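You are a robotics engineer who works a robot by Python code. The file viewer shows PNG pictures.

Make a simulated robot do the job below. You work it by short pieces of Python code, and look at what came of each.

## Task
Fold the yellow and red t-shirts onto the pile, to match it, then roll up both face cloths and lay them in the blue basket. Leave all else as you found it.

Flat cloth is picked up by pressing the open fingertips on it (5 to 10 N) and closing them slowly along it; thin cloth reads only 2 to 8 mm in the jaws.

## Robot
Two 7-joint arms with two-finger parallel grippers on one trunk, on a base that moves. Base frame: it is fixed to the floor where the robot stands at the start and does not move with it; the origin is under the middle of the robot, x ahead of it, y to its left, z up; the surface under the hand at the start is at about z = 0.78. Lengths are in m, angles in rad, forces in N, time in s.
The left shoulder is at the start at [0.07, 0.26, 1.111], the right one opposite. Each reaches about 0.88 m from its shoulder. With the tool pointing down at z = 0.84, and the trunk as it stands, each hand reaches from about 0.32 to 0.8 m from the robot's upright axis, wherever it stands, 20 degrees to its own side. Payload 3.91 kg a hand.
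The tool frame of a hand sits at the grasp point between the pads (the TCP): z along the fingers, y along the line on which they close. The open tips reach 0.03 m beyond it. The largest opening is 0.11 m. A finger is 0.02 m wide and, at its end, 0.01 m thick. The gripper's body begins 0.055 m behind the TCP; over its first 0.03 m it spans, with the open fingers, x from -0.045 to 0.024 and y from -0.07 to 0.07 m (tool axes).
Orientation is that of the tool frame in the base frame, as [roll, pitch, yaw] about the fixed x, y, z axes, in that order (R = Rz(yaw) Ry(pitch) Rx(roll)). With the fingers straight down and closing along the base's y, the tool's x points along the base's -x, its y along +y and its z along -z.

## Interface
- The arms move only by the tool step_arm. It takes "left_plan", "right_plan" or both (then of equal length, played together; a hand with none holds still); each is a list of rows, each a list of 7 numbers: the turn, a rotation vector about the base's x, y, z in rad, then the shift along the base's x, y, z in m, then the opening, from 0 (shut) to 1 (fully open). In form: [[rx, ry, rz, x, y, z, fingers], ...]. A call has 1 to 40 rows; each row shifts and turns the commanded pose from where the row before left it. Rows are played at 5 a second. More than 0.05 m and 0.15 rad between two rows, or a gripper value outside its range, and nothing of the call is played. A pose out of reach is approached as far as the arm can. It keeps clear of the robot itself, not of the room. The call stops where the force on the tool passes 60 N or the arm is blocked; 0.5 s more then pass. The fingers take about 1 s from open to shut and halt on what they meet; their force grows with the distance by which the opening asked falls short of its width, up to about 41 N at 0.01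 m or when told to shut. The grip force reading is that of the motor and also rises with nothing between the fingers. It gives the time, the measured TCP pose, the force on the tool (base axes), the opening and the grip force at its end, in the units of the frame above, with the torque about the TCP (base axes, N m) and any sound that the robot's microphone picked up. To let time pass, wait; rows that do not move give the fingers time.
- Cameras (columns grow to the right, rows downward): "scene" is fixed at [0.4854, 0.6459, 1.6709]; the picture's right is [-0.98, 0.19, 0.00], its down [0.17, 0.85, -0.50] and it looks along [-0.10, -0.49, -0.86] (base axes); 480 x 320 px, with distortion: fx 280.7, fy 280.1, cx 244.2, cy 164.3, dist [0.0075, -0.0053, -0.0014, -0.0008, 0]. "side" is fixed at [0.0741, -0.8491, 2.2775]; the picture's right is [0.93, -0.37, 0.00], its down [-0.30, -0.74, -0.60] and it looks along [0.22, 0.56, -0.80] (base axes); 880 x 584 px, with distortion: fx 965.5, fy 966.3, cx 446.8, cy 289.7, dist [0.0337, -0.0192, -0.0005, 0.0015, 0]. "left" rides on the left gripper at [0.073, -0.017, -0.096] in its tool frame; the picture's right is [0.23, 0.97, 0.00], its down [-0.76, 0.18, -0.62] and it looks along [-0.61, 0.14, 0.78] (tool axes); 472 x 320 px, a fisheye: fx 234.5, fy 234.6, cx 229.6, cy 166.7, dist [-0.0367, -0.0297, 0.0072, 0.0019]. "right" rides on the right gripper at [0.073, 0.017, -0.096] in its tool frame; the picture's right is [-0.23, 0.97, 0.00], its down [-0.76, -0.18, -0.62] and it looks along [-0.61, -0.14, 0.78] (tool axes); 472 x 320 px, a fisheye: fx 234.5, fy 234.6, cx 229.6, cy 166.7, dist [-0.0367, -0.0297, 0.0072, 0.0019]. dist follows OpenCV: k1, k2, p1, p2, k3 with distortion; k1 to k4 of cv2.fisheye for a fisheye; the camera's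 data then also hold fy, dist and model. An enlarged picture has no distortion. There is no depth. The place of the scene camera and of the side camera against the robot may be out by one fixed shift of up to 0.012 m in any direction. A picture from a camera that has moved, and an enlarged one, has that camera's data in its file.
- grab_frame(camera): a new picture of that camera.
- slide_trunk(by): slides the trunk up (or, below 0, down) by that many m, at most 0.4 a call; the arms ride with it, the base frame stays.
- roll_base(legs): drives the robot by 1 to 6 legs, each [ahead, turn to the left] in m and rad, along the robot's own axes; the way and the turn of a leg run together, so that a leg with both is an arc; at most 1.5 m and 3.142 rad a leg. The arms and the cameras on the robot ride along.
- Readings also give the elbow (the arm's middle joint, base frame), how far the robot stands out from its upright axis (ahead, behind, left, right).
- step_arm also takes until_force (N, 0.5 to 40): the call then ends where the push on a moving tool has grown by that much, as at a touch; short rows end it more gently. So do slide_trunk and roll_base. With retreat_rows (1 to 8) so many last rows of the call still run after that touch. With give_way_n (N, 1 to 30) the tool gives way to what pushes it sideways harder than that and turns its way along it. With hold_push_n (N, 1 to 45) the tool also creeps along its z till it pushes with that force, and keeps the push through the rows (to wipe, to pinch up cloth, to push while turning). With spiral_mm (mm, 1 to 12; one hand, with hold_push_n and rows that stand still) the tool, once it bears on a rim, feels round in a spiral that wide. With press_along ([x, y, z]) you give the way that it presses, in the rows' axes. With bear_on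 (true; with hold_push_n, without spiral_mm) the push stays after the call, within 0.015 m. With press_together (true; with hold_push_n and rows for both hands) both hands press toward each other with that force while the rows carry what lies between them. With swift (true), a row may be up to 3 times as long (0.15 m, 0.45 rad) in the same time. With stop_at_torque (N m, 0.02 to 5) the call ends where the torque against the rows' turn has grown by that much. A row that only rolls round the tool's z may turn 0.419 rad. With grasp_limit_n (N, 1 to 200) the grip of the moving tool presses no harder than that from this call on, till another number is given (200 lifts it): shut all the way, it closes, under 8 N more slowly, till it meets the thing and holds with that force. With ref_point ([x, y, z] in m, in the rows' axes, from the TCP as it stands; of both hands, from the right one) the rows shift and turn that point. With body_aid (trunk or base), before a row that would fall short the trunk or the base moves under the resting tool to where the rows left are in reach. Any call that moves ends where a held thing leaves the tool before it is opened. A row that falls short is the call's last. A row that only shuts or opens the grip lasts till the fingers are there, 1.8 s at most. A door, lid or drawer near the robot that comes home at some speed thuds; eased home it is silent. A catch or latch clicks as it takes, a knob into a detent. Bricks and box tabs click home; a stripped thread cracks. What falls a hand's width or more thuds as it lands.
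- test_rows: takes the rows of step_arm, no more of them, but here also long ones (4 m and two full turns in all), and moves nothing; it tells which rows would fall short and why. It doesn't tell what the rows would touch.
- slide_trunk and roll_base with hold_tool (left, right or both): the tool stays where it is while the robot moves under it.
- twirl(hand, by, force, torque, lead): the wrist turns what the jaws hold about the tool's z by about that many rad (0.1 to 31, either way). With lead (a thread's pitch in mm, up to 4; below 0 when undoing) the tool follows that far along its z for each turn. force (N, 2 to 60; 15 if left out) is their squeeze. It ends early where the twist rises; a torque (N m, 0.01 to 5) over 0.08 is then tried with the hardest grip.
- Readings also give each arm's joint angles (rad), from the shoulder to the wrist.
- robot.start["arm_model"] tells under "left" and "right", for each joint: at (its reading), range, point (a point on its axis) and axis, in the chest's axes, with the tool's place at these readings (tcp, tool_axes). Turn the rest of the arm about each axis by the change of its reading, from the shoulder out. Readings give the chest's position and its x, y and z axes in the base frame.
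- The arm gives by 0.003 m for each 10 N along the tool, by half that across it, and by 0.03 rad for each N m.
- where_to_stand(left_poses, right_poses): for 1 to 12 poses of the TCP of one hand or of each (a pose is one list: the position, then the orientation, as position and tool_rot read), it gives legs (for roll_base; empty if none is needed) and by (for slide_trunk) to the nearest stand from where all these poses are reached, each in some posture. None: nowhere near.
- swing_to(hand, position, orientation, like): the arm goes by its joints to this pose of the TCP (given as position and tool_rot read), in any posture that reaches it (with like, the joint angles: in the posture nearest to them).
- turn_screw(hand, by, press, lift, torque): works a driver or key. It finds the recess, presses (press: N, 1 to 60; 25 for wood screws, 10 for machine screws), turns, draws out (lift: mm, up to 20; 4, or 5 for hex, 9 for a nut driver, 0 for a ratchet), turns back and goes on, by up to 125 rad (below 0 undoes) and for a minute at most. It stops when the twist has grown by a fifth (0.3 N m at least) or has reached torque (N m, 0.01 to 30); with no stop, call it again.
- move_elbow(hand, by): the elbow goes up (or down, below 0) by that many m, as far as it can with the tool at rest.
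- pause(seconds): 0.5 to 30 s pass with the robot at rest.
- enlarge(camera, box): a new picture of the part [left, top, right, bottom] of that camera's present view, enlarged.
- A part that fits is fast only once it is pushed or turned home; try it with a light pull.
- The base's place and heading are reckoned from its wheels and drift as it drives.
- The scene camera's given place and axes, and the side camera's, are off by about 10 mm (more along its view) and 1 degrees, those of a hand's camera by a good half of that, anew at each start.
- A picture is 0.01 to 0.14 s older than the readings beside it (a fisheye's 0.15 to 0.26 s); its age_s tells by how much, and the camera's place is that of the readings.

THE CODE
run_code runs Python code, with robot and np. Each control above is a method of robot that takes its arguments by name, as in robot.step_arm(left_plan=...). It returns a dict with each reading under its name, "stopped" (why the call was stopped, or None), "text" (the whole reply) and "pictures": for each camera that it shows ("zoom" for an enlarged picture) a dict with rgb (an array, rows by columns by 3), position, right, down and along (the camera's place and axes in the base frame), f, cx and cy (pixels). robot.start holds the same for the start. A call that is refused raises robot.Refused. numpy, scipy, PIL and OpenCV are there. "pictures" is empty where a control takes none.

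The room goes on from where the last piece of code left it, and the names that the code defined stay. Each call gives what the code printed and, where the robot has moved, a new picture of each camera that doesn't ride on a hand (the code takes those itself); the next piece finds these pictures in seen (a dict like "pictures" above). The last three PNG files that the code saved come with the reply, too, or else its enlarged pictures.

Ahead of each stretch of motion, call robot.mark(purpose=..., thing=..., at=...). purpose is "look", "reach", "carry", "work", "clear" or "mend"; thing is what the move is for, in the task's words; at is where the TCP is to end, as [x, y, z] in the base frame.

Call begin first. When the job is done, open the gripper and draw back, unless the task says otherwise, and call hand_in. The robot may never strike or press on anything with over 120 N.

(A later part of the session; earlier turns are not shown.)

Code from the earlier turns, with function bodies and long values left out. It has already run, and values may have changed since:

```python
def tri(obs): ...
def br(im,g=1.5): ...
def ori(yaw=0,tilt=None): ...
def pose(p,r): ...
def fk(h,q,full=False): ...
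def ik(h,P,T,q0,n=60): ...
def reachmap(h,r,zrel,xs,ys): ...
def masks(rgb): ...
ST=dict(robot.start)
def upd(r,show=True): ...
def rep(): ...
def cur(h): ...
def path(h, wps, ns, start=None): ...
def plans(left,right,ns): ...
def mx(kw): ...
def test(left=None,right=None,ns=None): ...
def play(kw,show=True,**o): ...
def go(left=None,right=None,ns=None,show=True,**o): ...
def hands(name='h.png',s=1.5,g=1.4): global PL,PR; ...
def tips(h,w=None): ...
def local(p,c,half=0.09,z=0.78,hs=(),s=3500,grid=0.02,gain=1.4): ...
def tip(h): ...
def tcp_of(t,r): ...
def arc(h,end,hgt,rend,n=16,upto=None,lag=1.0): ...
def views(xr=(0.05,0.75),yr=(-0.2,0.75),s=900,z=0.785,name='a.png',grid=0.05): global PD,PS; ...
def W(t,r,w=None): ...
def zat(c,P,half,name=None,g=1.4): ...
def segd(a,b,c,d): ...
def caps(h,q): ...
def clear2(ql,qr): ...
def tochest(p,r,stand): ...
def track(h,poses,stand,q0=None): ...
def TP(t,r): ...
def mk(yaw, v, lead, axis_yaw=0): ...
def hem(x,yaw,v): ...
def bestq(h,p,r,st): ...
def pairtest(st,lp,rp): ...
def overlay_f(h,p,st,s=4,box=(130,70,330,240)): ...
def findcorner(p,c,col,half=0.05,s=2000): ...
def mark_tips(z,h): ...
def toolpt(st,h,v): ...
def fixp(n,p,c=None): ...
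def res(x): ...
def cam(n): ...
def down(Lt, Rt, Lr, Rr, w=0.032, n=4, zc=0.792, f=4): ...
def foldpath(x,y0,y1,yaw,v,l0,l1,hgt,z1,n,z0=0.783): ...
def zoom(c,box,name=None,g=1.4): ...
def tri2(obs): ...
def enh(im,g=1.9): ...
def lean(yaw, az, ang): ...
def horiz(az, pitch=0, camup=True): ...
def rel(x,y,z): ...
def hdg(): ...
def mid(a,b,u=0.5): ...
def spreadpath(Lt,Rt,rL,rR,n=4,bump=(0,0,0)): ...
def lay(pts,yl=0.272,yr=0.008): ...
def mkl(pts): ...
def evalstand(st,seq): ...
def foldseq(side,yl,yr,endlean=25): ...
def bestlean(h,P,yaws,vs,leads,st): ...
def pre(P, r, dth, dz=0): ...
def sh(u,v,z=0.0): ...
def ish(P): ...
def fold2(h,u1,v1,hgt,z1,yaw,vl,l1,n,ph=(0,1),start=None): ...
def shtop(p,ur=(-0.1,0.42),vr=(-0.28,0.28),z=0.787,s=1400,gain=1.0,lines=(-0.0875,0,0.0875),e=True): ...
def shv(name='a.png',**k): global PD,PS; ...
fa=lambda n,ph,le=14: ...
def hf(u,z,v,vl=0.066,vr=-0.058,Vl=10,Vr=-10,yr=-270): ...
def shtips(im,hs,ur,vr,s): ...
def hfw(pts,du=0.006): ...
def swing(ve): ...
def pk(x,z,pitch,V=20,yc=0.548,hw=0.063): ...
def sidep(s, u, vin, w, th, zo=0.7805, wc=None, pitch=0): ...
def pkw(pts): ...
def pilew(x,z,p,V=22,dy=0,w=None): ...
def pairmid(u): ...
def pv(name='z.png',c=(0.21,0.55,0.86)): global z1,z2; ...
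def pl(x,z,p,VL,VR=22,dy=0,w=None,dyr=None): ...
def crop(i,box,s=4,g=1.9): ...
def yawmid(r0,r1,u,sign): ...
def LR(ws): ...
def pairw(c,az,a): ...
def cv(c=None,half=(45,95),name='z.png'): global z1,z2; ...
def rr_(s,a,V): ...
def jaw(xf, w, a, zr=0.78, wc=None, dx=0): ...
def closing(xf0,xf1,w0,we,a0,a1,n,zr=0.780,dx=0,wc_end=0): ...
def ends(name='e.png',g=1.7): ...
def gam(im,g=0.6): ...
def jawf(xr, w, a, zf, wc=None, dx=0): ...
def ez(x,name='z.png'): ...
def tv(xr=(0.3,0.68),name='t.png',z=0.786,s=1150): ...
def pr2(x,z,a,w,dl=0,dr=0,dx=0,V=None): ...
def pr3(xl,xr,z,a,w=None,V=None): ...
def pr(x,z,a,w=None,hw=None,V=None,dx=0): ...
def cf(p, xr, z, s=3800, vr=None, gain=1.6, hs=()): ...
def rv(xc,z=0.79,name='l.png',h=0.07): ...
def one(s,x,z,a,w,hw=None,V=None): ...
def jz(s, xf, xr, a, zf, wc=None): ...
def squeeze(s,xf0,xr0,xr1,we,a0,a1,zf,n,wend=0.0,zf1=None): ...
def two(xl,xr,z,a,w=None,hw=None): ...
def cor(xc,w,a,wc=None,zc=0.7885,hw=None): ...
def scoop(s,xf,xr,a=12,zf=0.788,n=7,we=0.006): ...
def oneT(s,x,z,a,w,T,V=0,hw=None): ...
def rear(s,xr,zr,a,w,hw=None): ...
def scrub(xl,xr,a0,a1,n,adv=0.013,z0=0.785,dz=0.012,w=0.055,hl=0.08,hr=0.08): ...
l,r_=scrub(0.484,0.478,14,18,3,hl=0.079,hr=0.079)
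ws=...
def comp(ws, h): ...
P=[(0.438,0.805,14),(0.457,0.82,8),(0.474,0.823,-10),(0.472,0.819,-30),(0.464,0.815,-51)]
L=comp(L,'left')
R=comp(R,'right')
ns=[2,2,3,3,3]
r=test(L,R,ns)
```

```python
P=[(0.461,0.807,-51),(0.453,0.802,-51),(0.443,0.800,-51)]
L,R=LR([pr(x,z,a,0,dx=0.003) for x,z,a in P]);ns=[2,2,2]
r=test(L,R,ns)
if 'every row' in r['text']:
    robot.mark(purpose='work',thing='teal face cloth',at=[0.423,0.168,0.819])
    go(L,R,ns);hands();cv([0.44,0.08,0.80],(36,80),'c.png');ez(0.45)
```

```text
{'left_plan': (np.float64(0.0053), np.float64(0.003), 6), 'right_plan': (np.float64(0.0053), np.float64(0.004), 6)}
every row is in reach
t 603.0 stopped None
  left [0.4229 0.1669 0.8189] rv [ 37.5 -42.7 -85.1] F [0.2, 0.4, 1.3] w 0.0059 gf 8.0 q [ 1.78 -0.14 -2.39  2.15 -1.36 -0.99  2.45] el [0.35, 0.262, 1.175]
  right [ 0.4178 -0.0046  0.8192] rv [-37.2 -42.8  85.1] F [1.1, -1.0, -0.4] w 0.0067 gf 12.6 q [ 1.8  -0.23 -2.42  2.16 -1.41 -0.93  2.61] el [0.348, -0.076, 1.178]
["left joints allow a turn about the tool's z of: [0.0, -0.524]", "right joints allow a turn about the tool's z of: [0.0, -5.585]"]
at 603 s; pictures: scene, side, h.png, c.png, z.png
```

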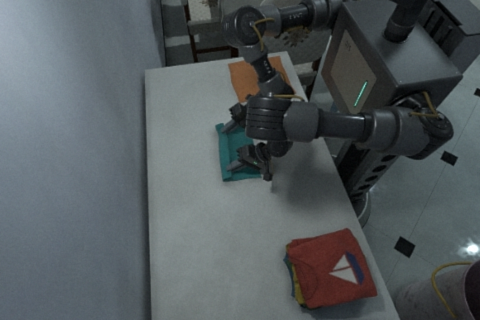

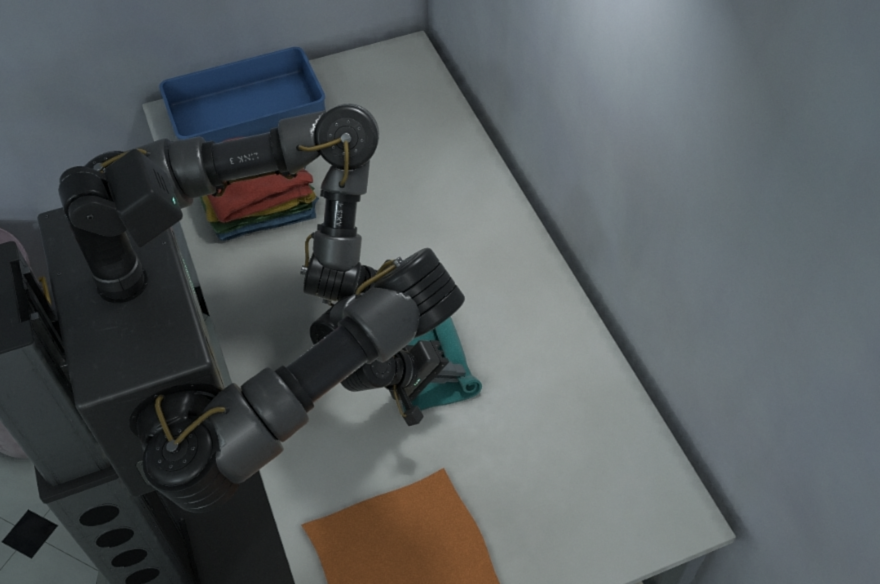

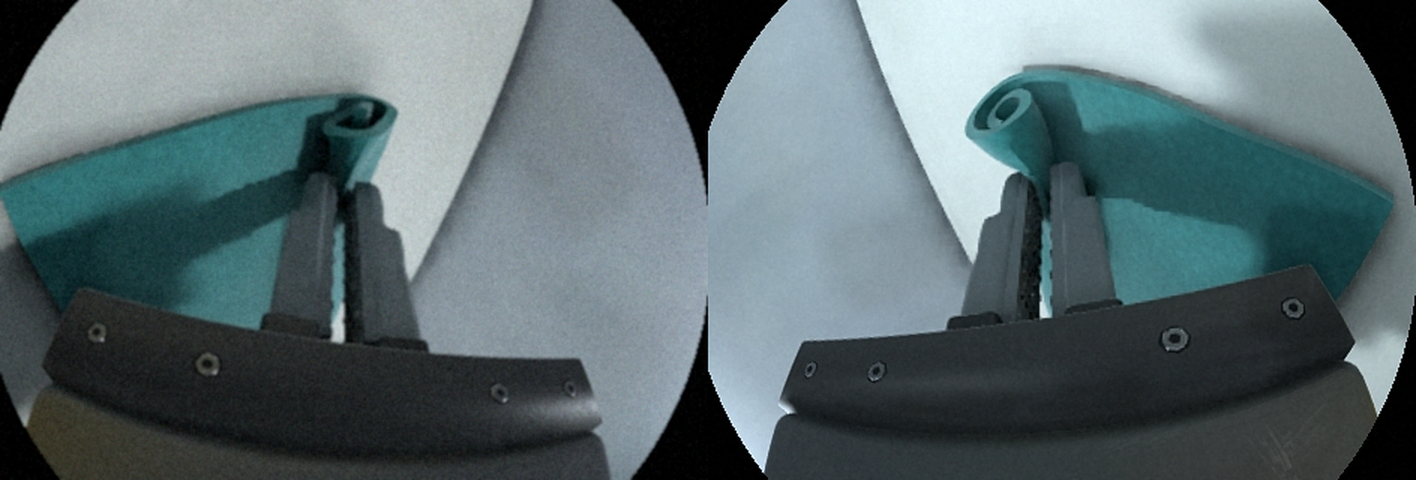

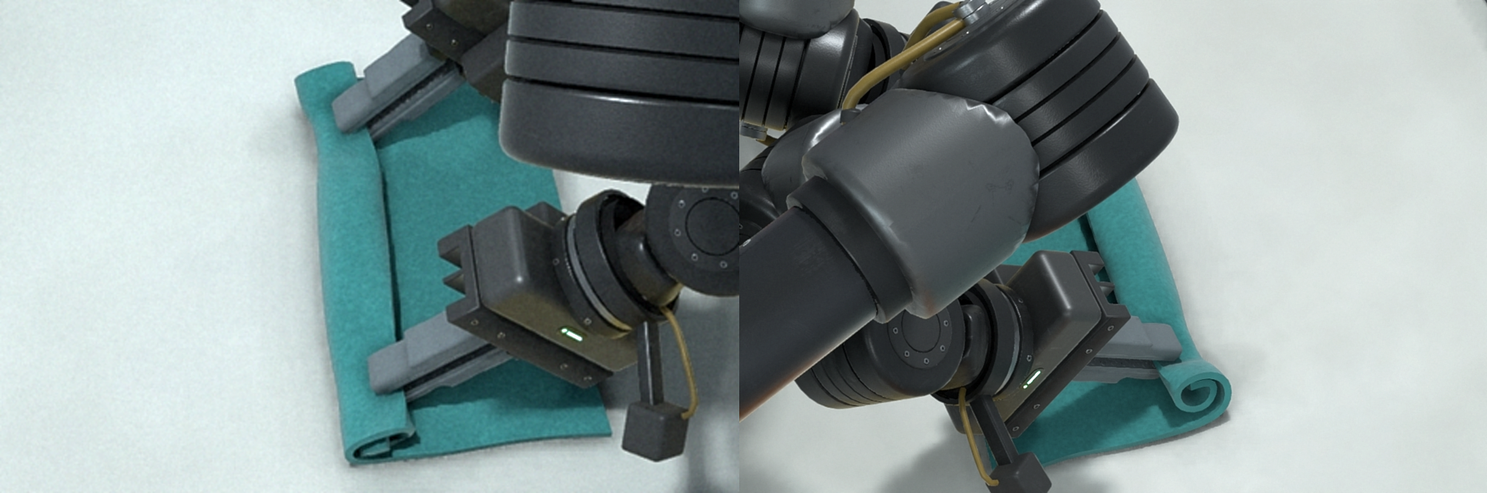

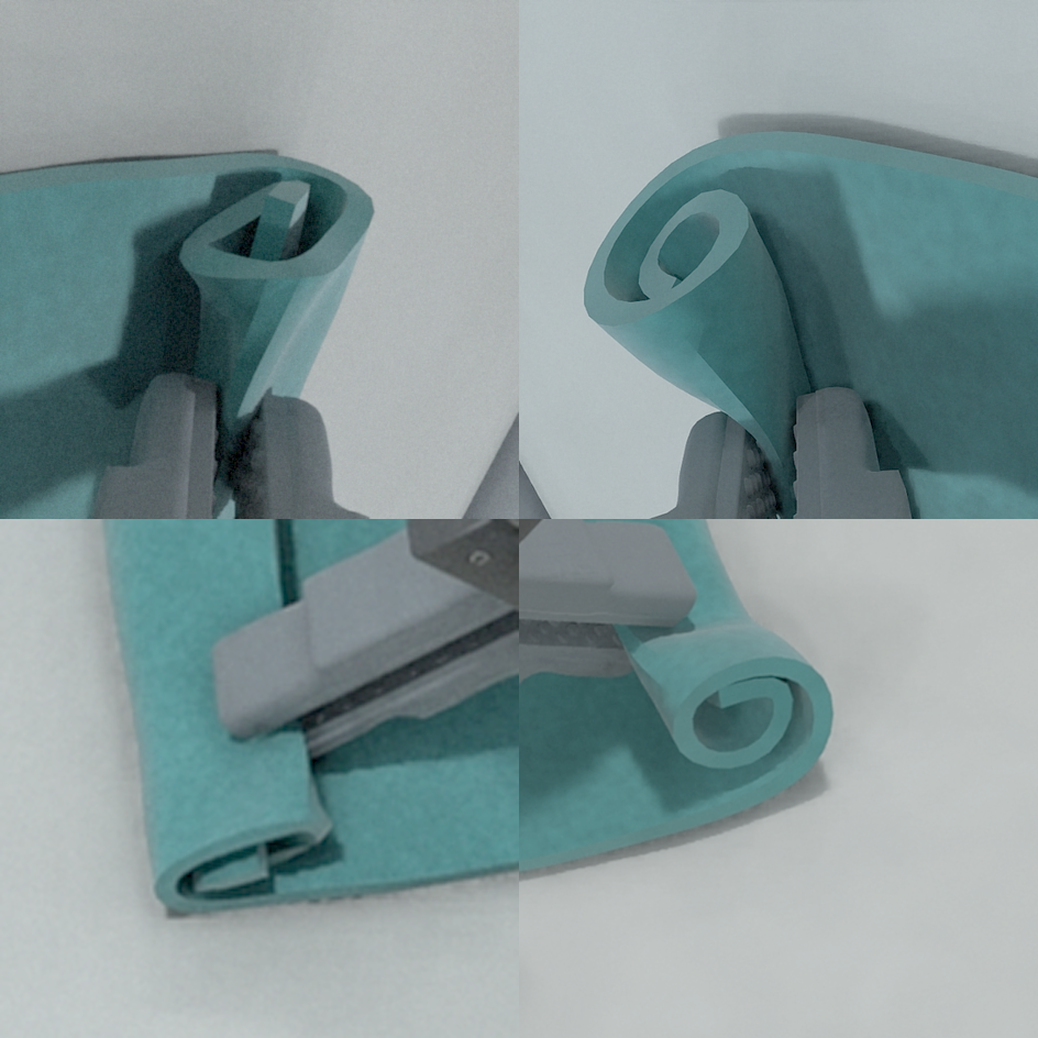

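```python
L=[one(1,0.451,0.8075,-50,0.022,0.085),one(1,0.432,0.809,-43,0.024,0.085),one(1,0.43,0.826,-32,0.026,0.085),one(1,0.446,0.834,-10,0.028,0.085),one(1,0.461,0.824,9,0.028,0.084)]
ns=[3,2,2,3,3]
r=test(L,None,ns)
if 'every row' in r['text']:
    robot.mark(purpose='reach',thing='teal face cloth',at=[0.466,0.166,0.854])
    go(L,None,ns);hands();rv(0.41,0.79,h=0.1);cv([0.44,0.08,0.80],(36,80),'z.png')
```

```text
{'left_plan': (np.float64(0.0114), np.float64(0.128), 13)}
every row is in reach
t 606.3 stopped None
  left [0.4657 0.167  0.8532] rv [ -7.    7.  -89.8] F [0.0, 0.6, -0.4] w 0.029 gf 0.2 q [ 1.85  0.06 -2.15  1.38 -1.11  0.53  1.3 ] el [0.35, 0.335, 1.207]
  right [ 0.4171 -0.0041  0.8189] rv [-37.3 -42.7  85.2] F [0.1, -1.4, -0.2] w 0.0067 gf 12.8 q [ 1.8  -0.23 -2.42  2.16 -1.41 -0.93  2.61] el [0.348, -0.075, 1.177]
["left joints allow a turn about the tool's z of: [4.538, -1.745]"]
at 606 s; pictures: scene, side, h.png, l.png, z.png
```

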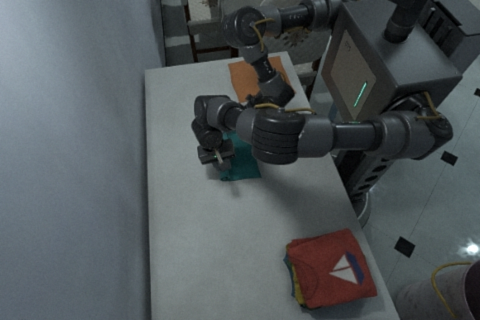

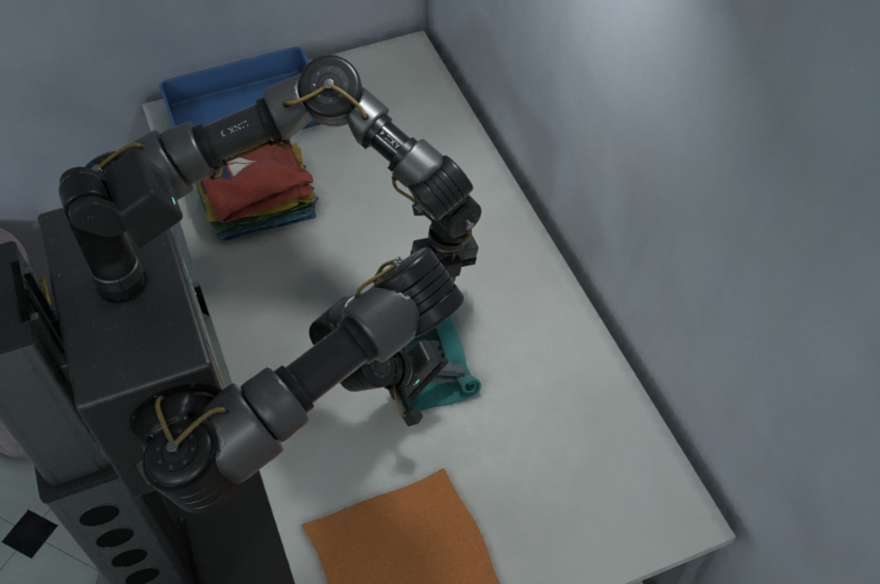

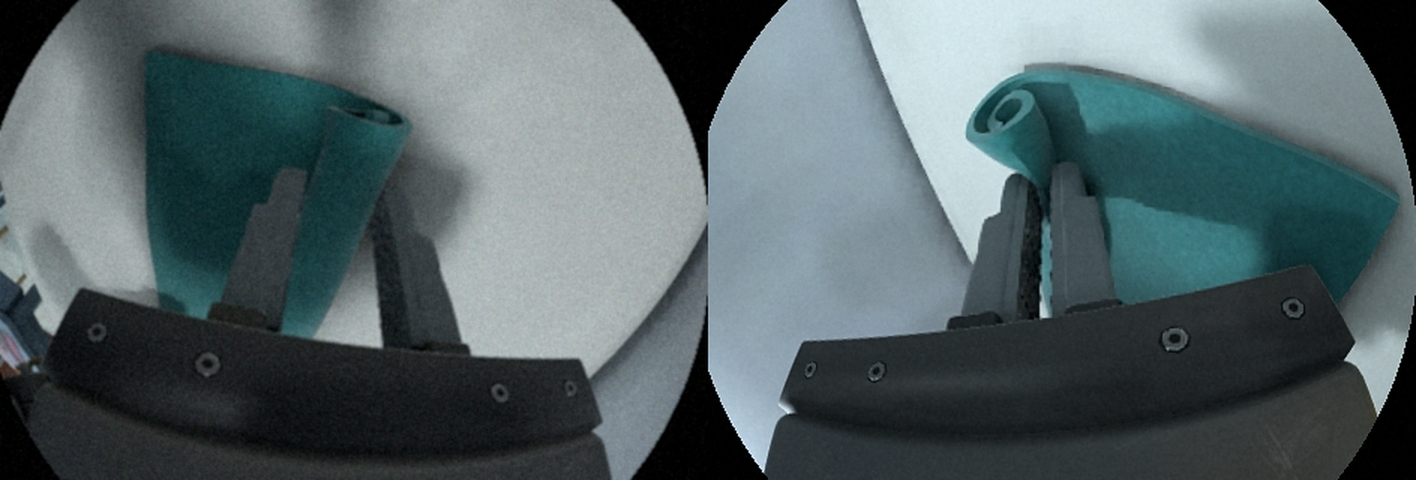

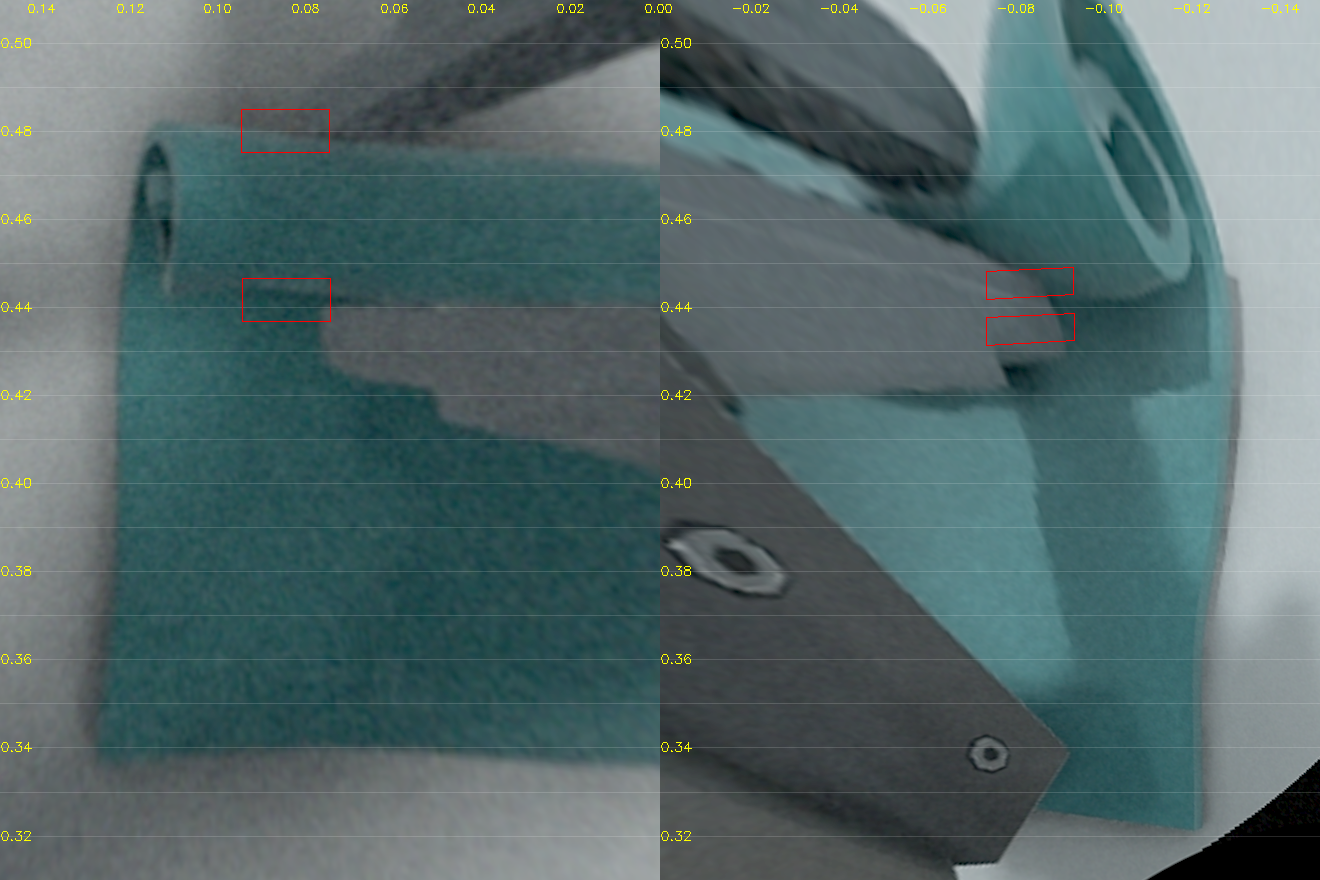

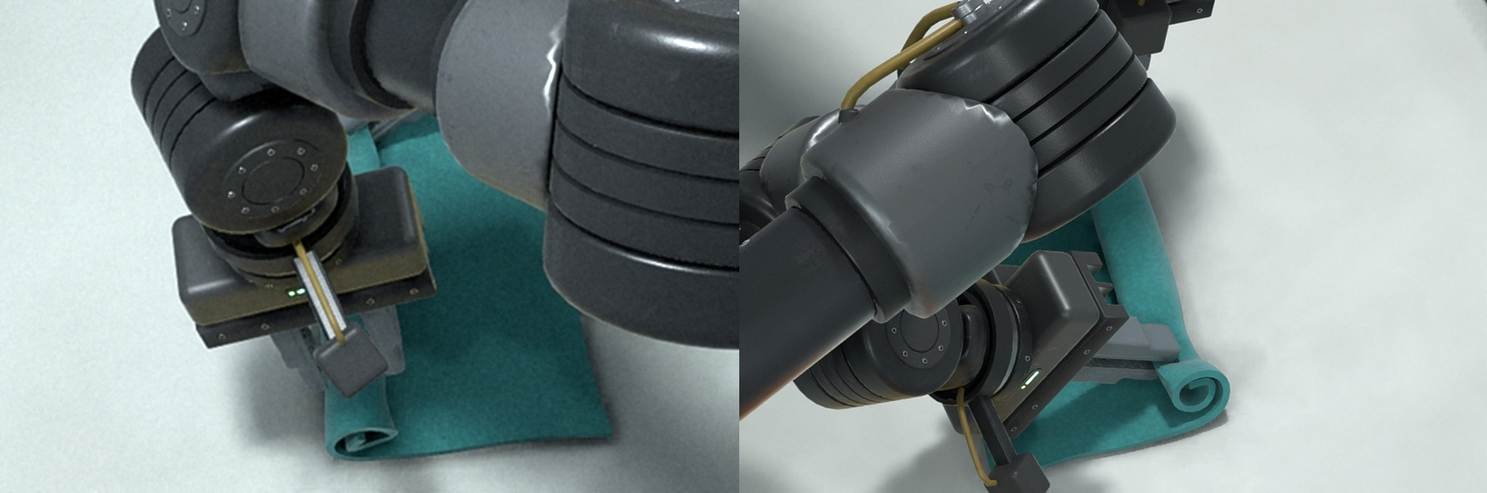

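```python
def pin1(s,xf,w0=0.026,we=0.009,a0=13,a1=16,zr=0.7818,n=6,hw=None):
    def j(xf,w,a,zr,wc=None):
        t=np.radians(a);return one(s,xf+w/2*np.cos(t),zr+(w/2+0.01)*np.sin(t),a,w if wc is None else wc,hw)
    ws=[j(xf,w0+0.003,a0,zr+0.016),j(xf,w0,a0,zr)]
    for i in range(1,n+1):
        wc=w0*(1-i/n);w=max(wc,we);g=(w0-w)/(w0-we);ws.append(j(xf+0.0015*g,w,a0+(a1-a0)*g*g,zr+0.001*g,wc))
    return ws,[2,2]+[1]*n
L,ns=pin1(1,0.459)
r=test(L,None,ns)
if 'every row' in r['text']:
    robot.mark(purpose='work',thing='teal face cloth',at=[0.473,0.166,0.816])
    go(L,None,ns);hands();ez(0.46)
```

```text
{'left_plan': (np.float64(0.0147), np.float64(0.035), 10)}
every row is in reach
t 613.4 stopped None
  left [0.4741 0.1651 0.818 ] rv [-12.5  12.3 -89.4] F [1.6, -0.5, 5.3] w 0.0068 gf 8.5 q [ 1.77 -0.04 -2.27  1.16 -1.09  0.71  1.18] el [0.355, 0.301, 1.173]
  right [ 0.417  -0.0042  0.8189] rv [-37.3 -42.7  85.2] F [0.3, -1.0, 0.0] w 0.0067 gf 11.9 q [ 1.8  -0.23 -2.42  2.16 -1.41 -0.93  2.61] el [0.348, -0.075, 1.177]
["left joints allow a turn about the tool's z of: [4.363, -1.92]"]
at 613 s; pictures: scene, side, h.png, z.png
```

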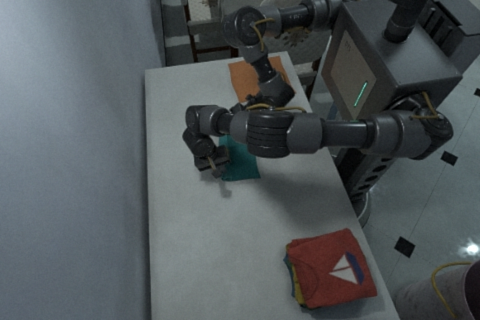

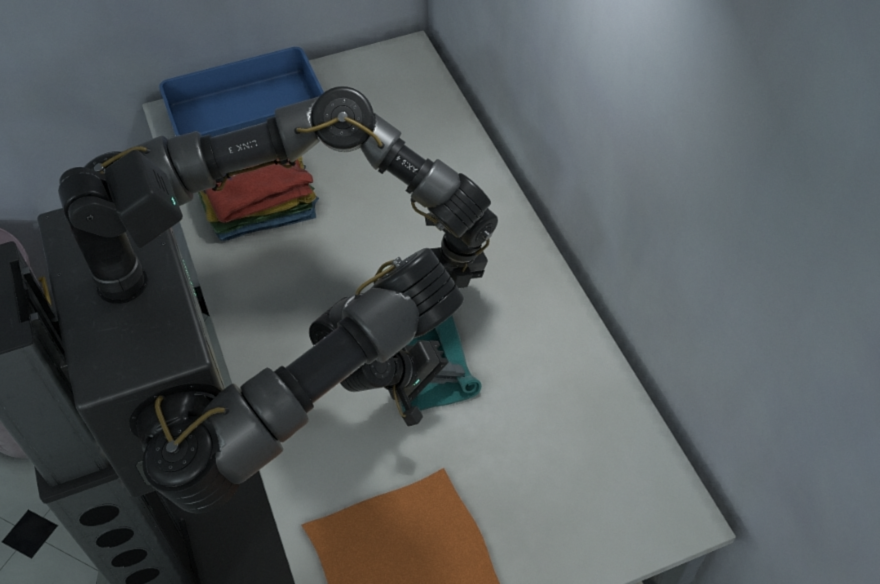

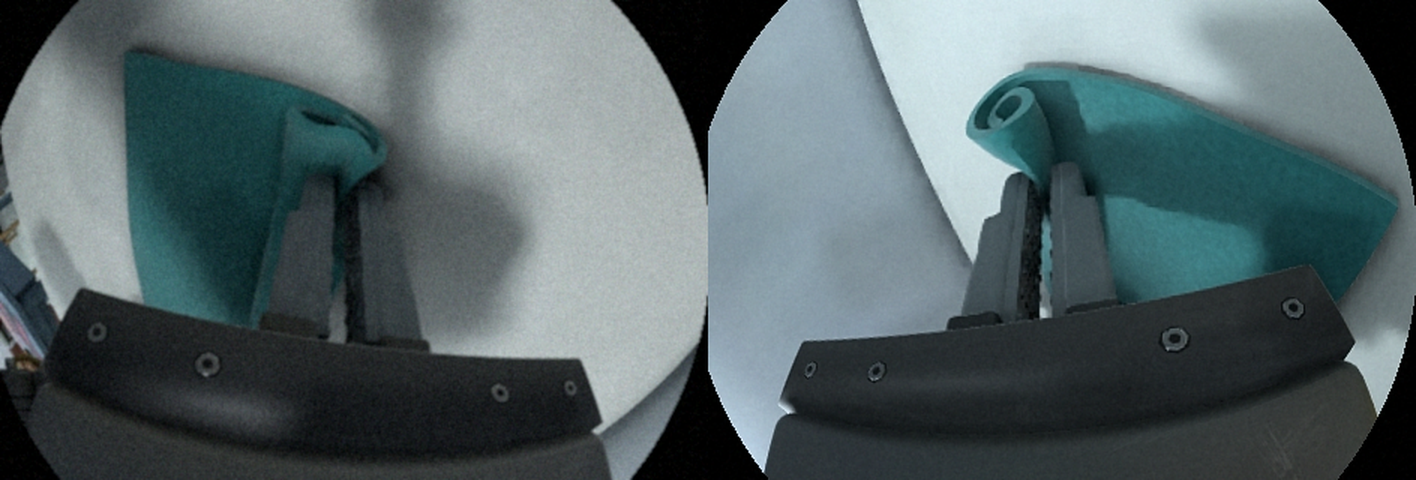

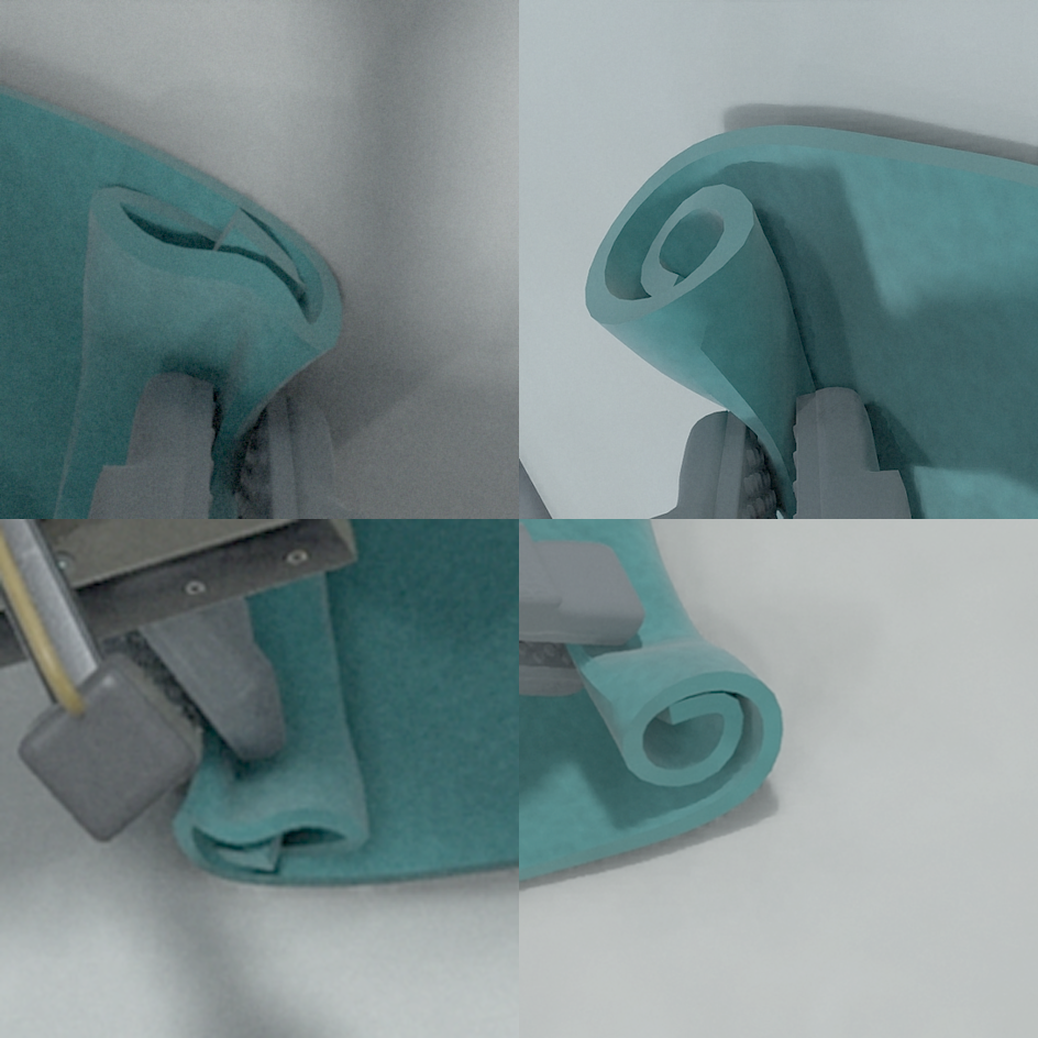

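```python
R=[one(-1,0.4455,0.8075,-50,0.022,0.085),one(-1,0.426,0.809,-43,0.024,0.085),one(-1,0.424,0.828,-32,0.026,0.086),one(-1,0.443,0.837,-10,0.028,0.086),one(-1,0.46,0.826,9,0.028,0.086)]
L=comp([one(1,0.459,0.797,13,0)]*5,'left')
ns=[3,2,2,3,3]
r=test(L,R,ns)
if 'every row' in r['text']:
    robot.mark(purpose='reach',thing='teal face cloth',at=[0.465,-0.004,0.856])
    go(L,R,ns);hands();rv(0.41,0.79,h=0.1);ez(0.46)
```

```text
{'left_plan': (np.float64(0.0064), np.float64(0.016), 13), 'right_plan': (np.float64(0.0127), np.float64(0.128), 13)}
every row is in reach
t 616.5 stopped None
  left [0.465  0.1665 0.8255] rv [-10.2  10.2 -89.5] F [-0.3, 0.4, 0.1] w 0.0061 gf 5.2 q [ 1.79  0.02 -2.21  1.29 -1.09  0.6   1.25] el [0.354, 0.32, 1.185]
  right [ 0.4655 -0.0043  0.8547] rv [ 7.3  6.9 89.6] F [0.7, 0.1, 0.4] w 0.0292 gf 0.1 q [ 1.86  0.06 -2.16  1.4  -1.09  0.53  1.36] el [0.359, -0.181, 1.21]
["left joints allow a turn about the tool's z of: [4.538, -1.92]", "right joints allow a turn about the tool's z of: [1.745, -4.538]"]
at 617 s; pictures: scene, side, h.png, l.png, z.png
```

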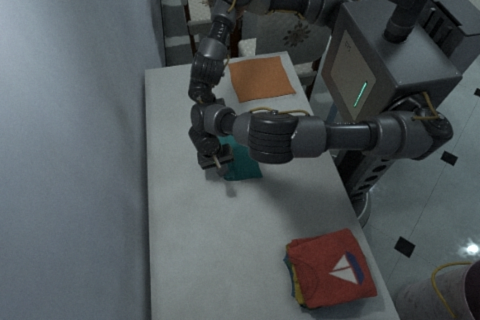

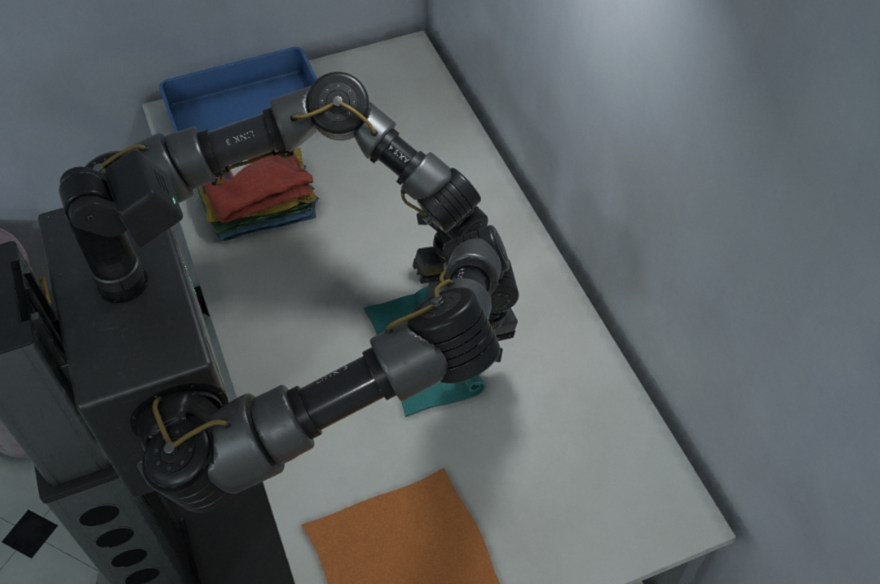

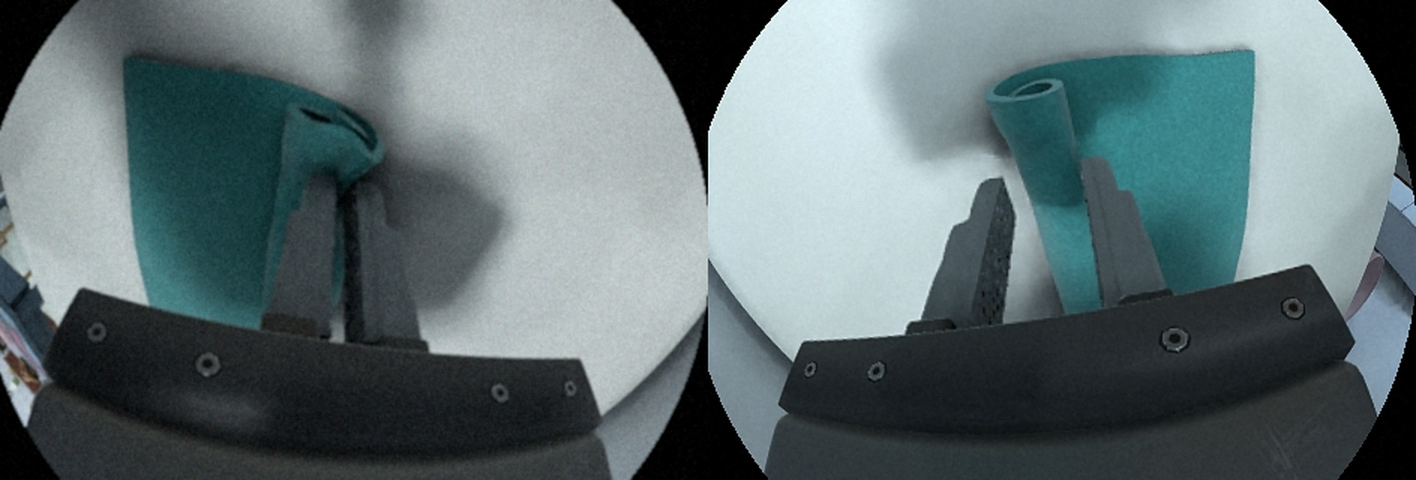

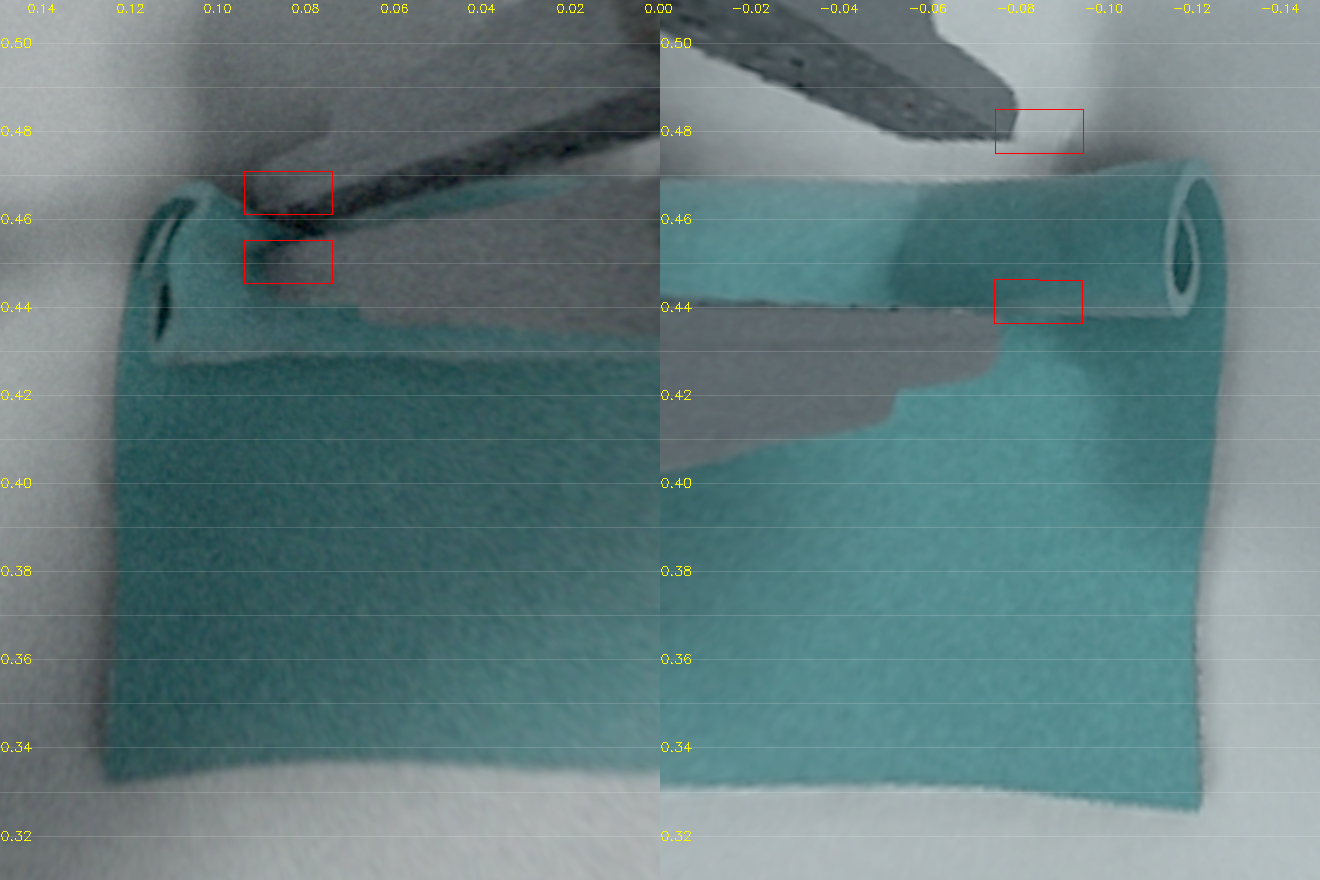

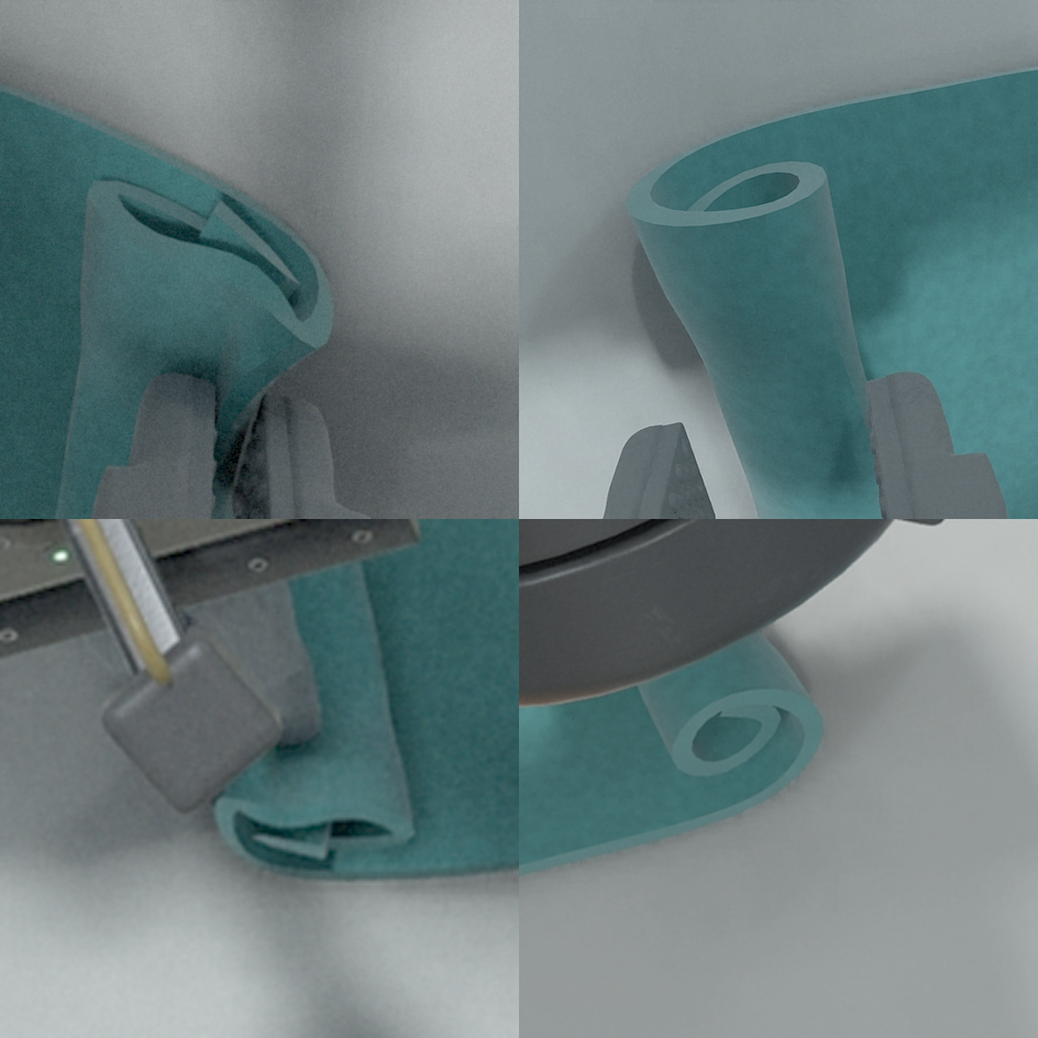

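```python
R,ns=pin1(-1,0.450,hw=0.086)
r=test(None,R,ns)
if 'every row' in r['text']:
    robot.mark(purpose='work',thing='teal face cloth',at=[0.464,-0.004,0.816])
    go(None,R,ns);hands();rv(0.44,0.79);ez(0.455)
```

```text
{'right_plan': (np.float64(0.0125), np.float64(0.034), 10)}
every row is in reach
t 619.6 stopped None
  left [0.464  0.1662 0.8261] rv [-10.2  10.  -89.4] F [0.1, -1.0, 0.3] w 0.0061 gf 5.9 q [ 1.79  0.02 -2.21  1.29 -1.09  0.6   1.25] el [0.354, 0.321, 1.185]
  right [ 0.4633 -0.0036  0.821 ] rv [12.5 12.6 88.9] F [-0.7, 1.0, 13.0] w 0.0079 gf 31.9 q [ 1.77  0.   -2.22  1.23 -1.1   0.66  1.26] el [0.364, -0.158, 1.176]
["right joints allow a turn about the tool's z of: [1.92, -4.538]"]
at 620 s; pictures: scene, side, h.png, l.png, z.png
```

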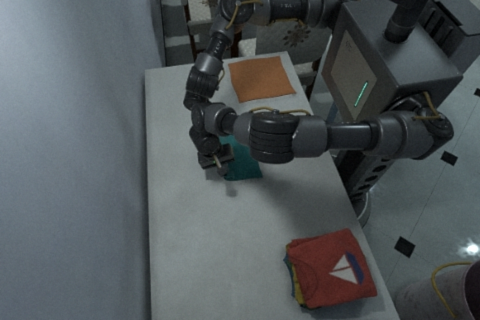

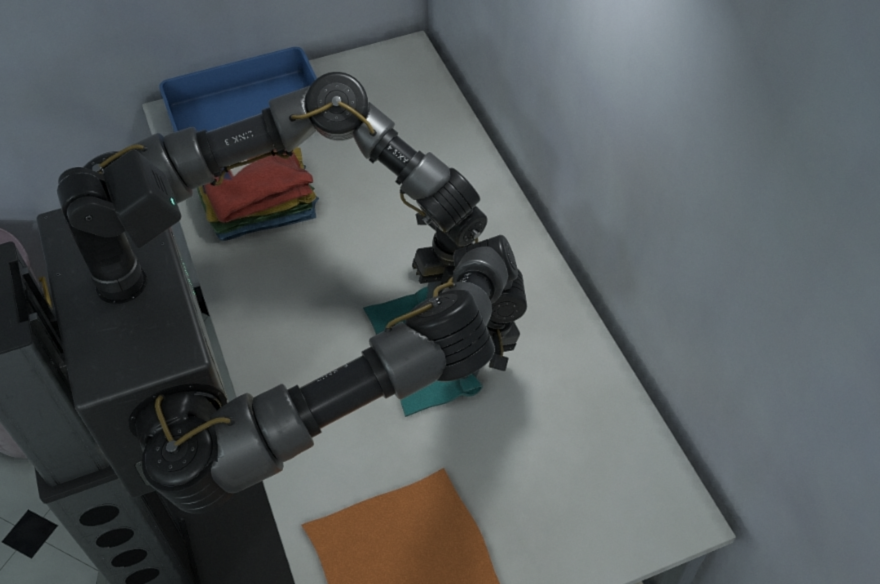

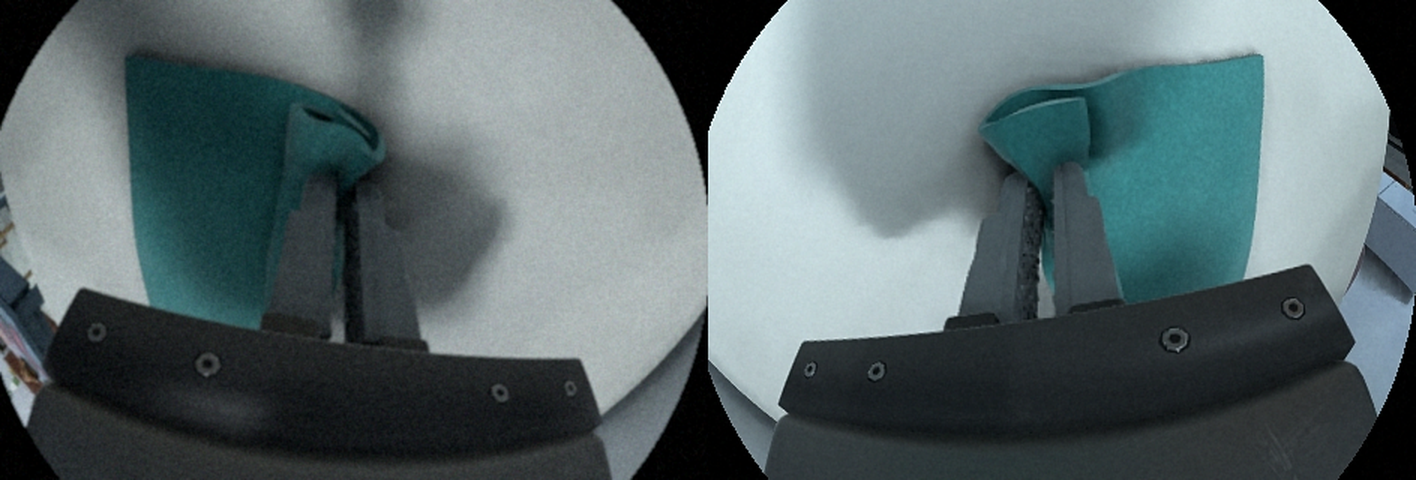

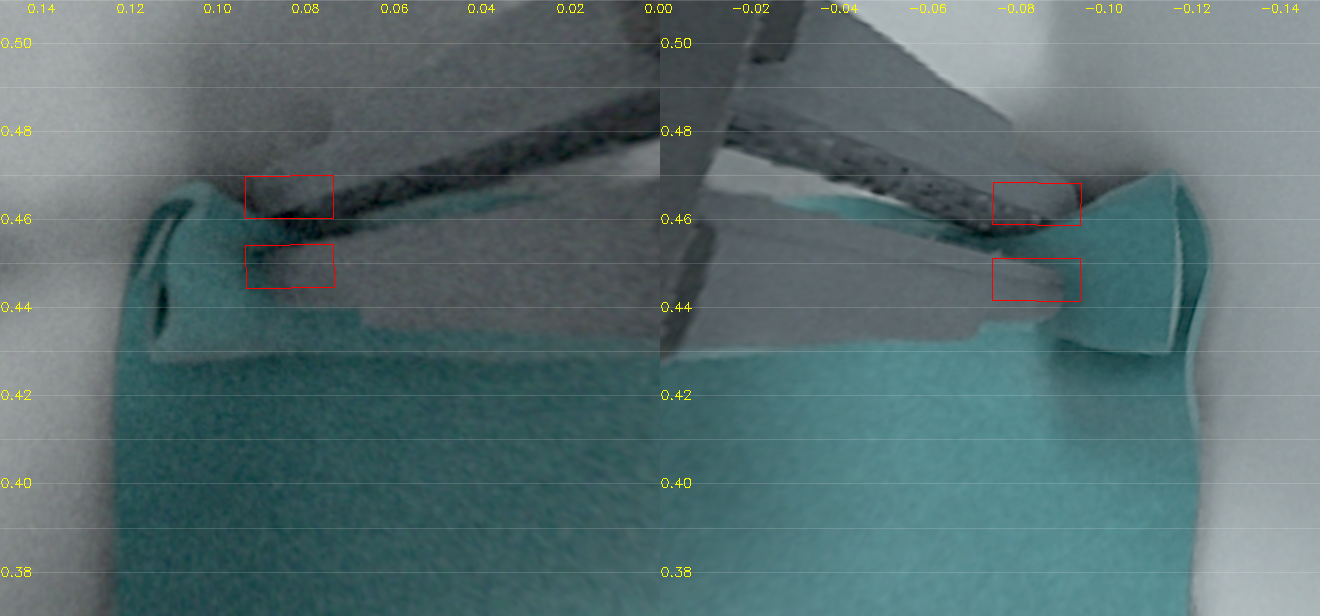

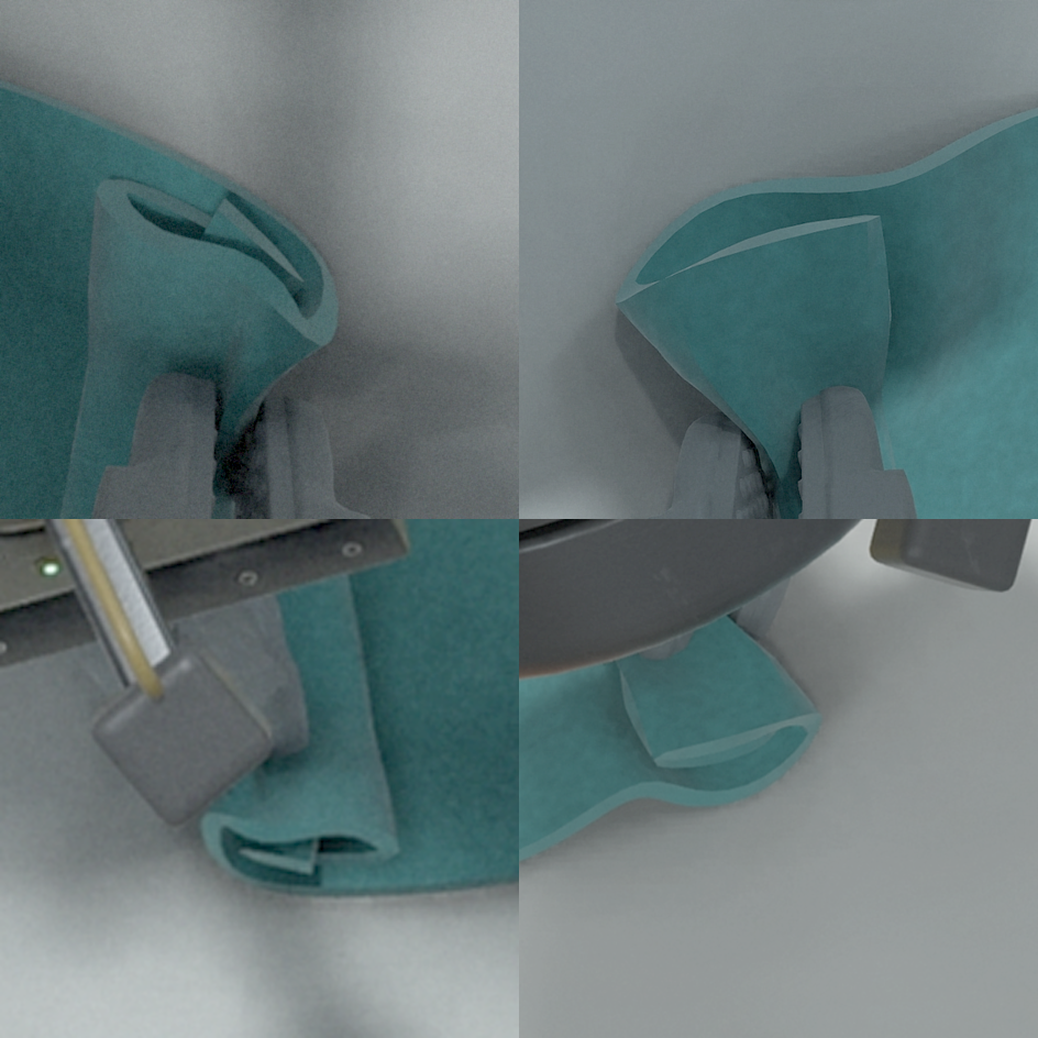

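```python
HW=0.085
P=[(0.459,0.806,14),(0.468,0.821,8),(0.479,0.826,-10),(0.477,0.822,-30),(0.469,0.817,-51)]
L=[one(1,x+0.001,z+0.002,a,0) for x,z,a in P];R=comp([one(-1,x-0.002,z,a,0) for x,z,a in P],'right');ns=[2,2,3,3,3]
r=test(L,R,ns)
if 'every row' in r['text']:
    robot.mark(purpose='work',thing='teal face cloth',at=[0.447,0.169,0.838])
    go(L,R,ns);hands();cv([0.44,0.08,0.80],(36,80),'c.png');ez(0.465)
```

```text
{'left_plan': (np.float64(0.0093), np.float64(0.122), 13), 'right_plan': (np.float64(0.0097), np.float64(0.122), 13)}
every row is in reach
t 622.7 stopped None
  left [0.4468 0.1701 0.8371] rv [ 36.8 -42.8 -85.3] F [-0.3, 0.2, 0.6] w 0.0038 gf 40.9 q [ 1.81 -0.   -2.3   2.12 -1.23 -0.96  2.16] el [0.353, 0.312, 1.188]
  right [ 0.4428 -0.0048  0.8348] rv [-37.4 -42.9  85.2] F [0.2, -1.4, -1.4] w 0.0065 gf 25.6 q [ 1.82 -0.11 -2.34  2.12 -1.32 -0.92  2.37] el [0.356, -0.118, 1.19]
["left joints allow a turn about the tool's z of: [5.236, -0.873]", "right joints allow a turn about the tool's z of: [0.698, -5.411]"]
at 623 s; pictures: scene, side, h.png, c.png, z.png
```

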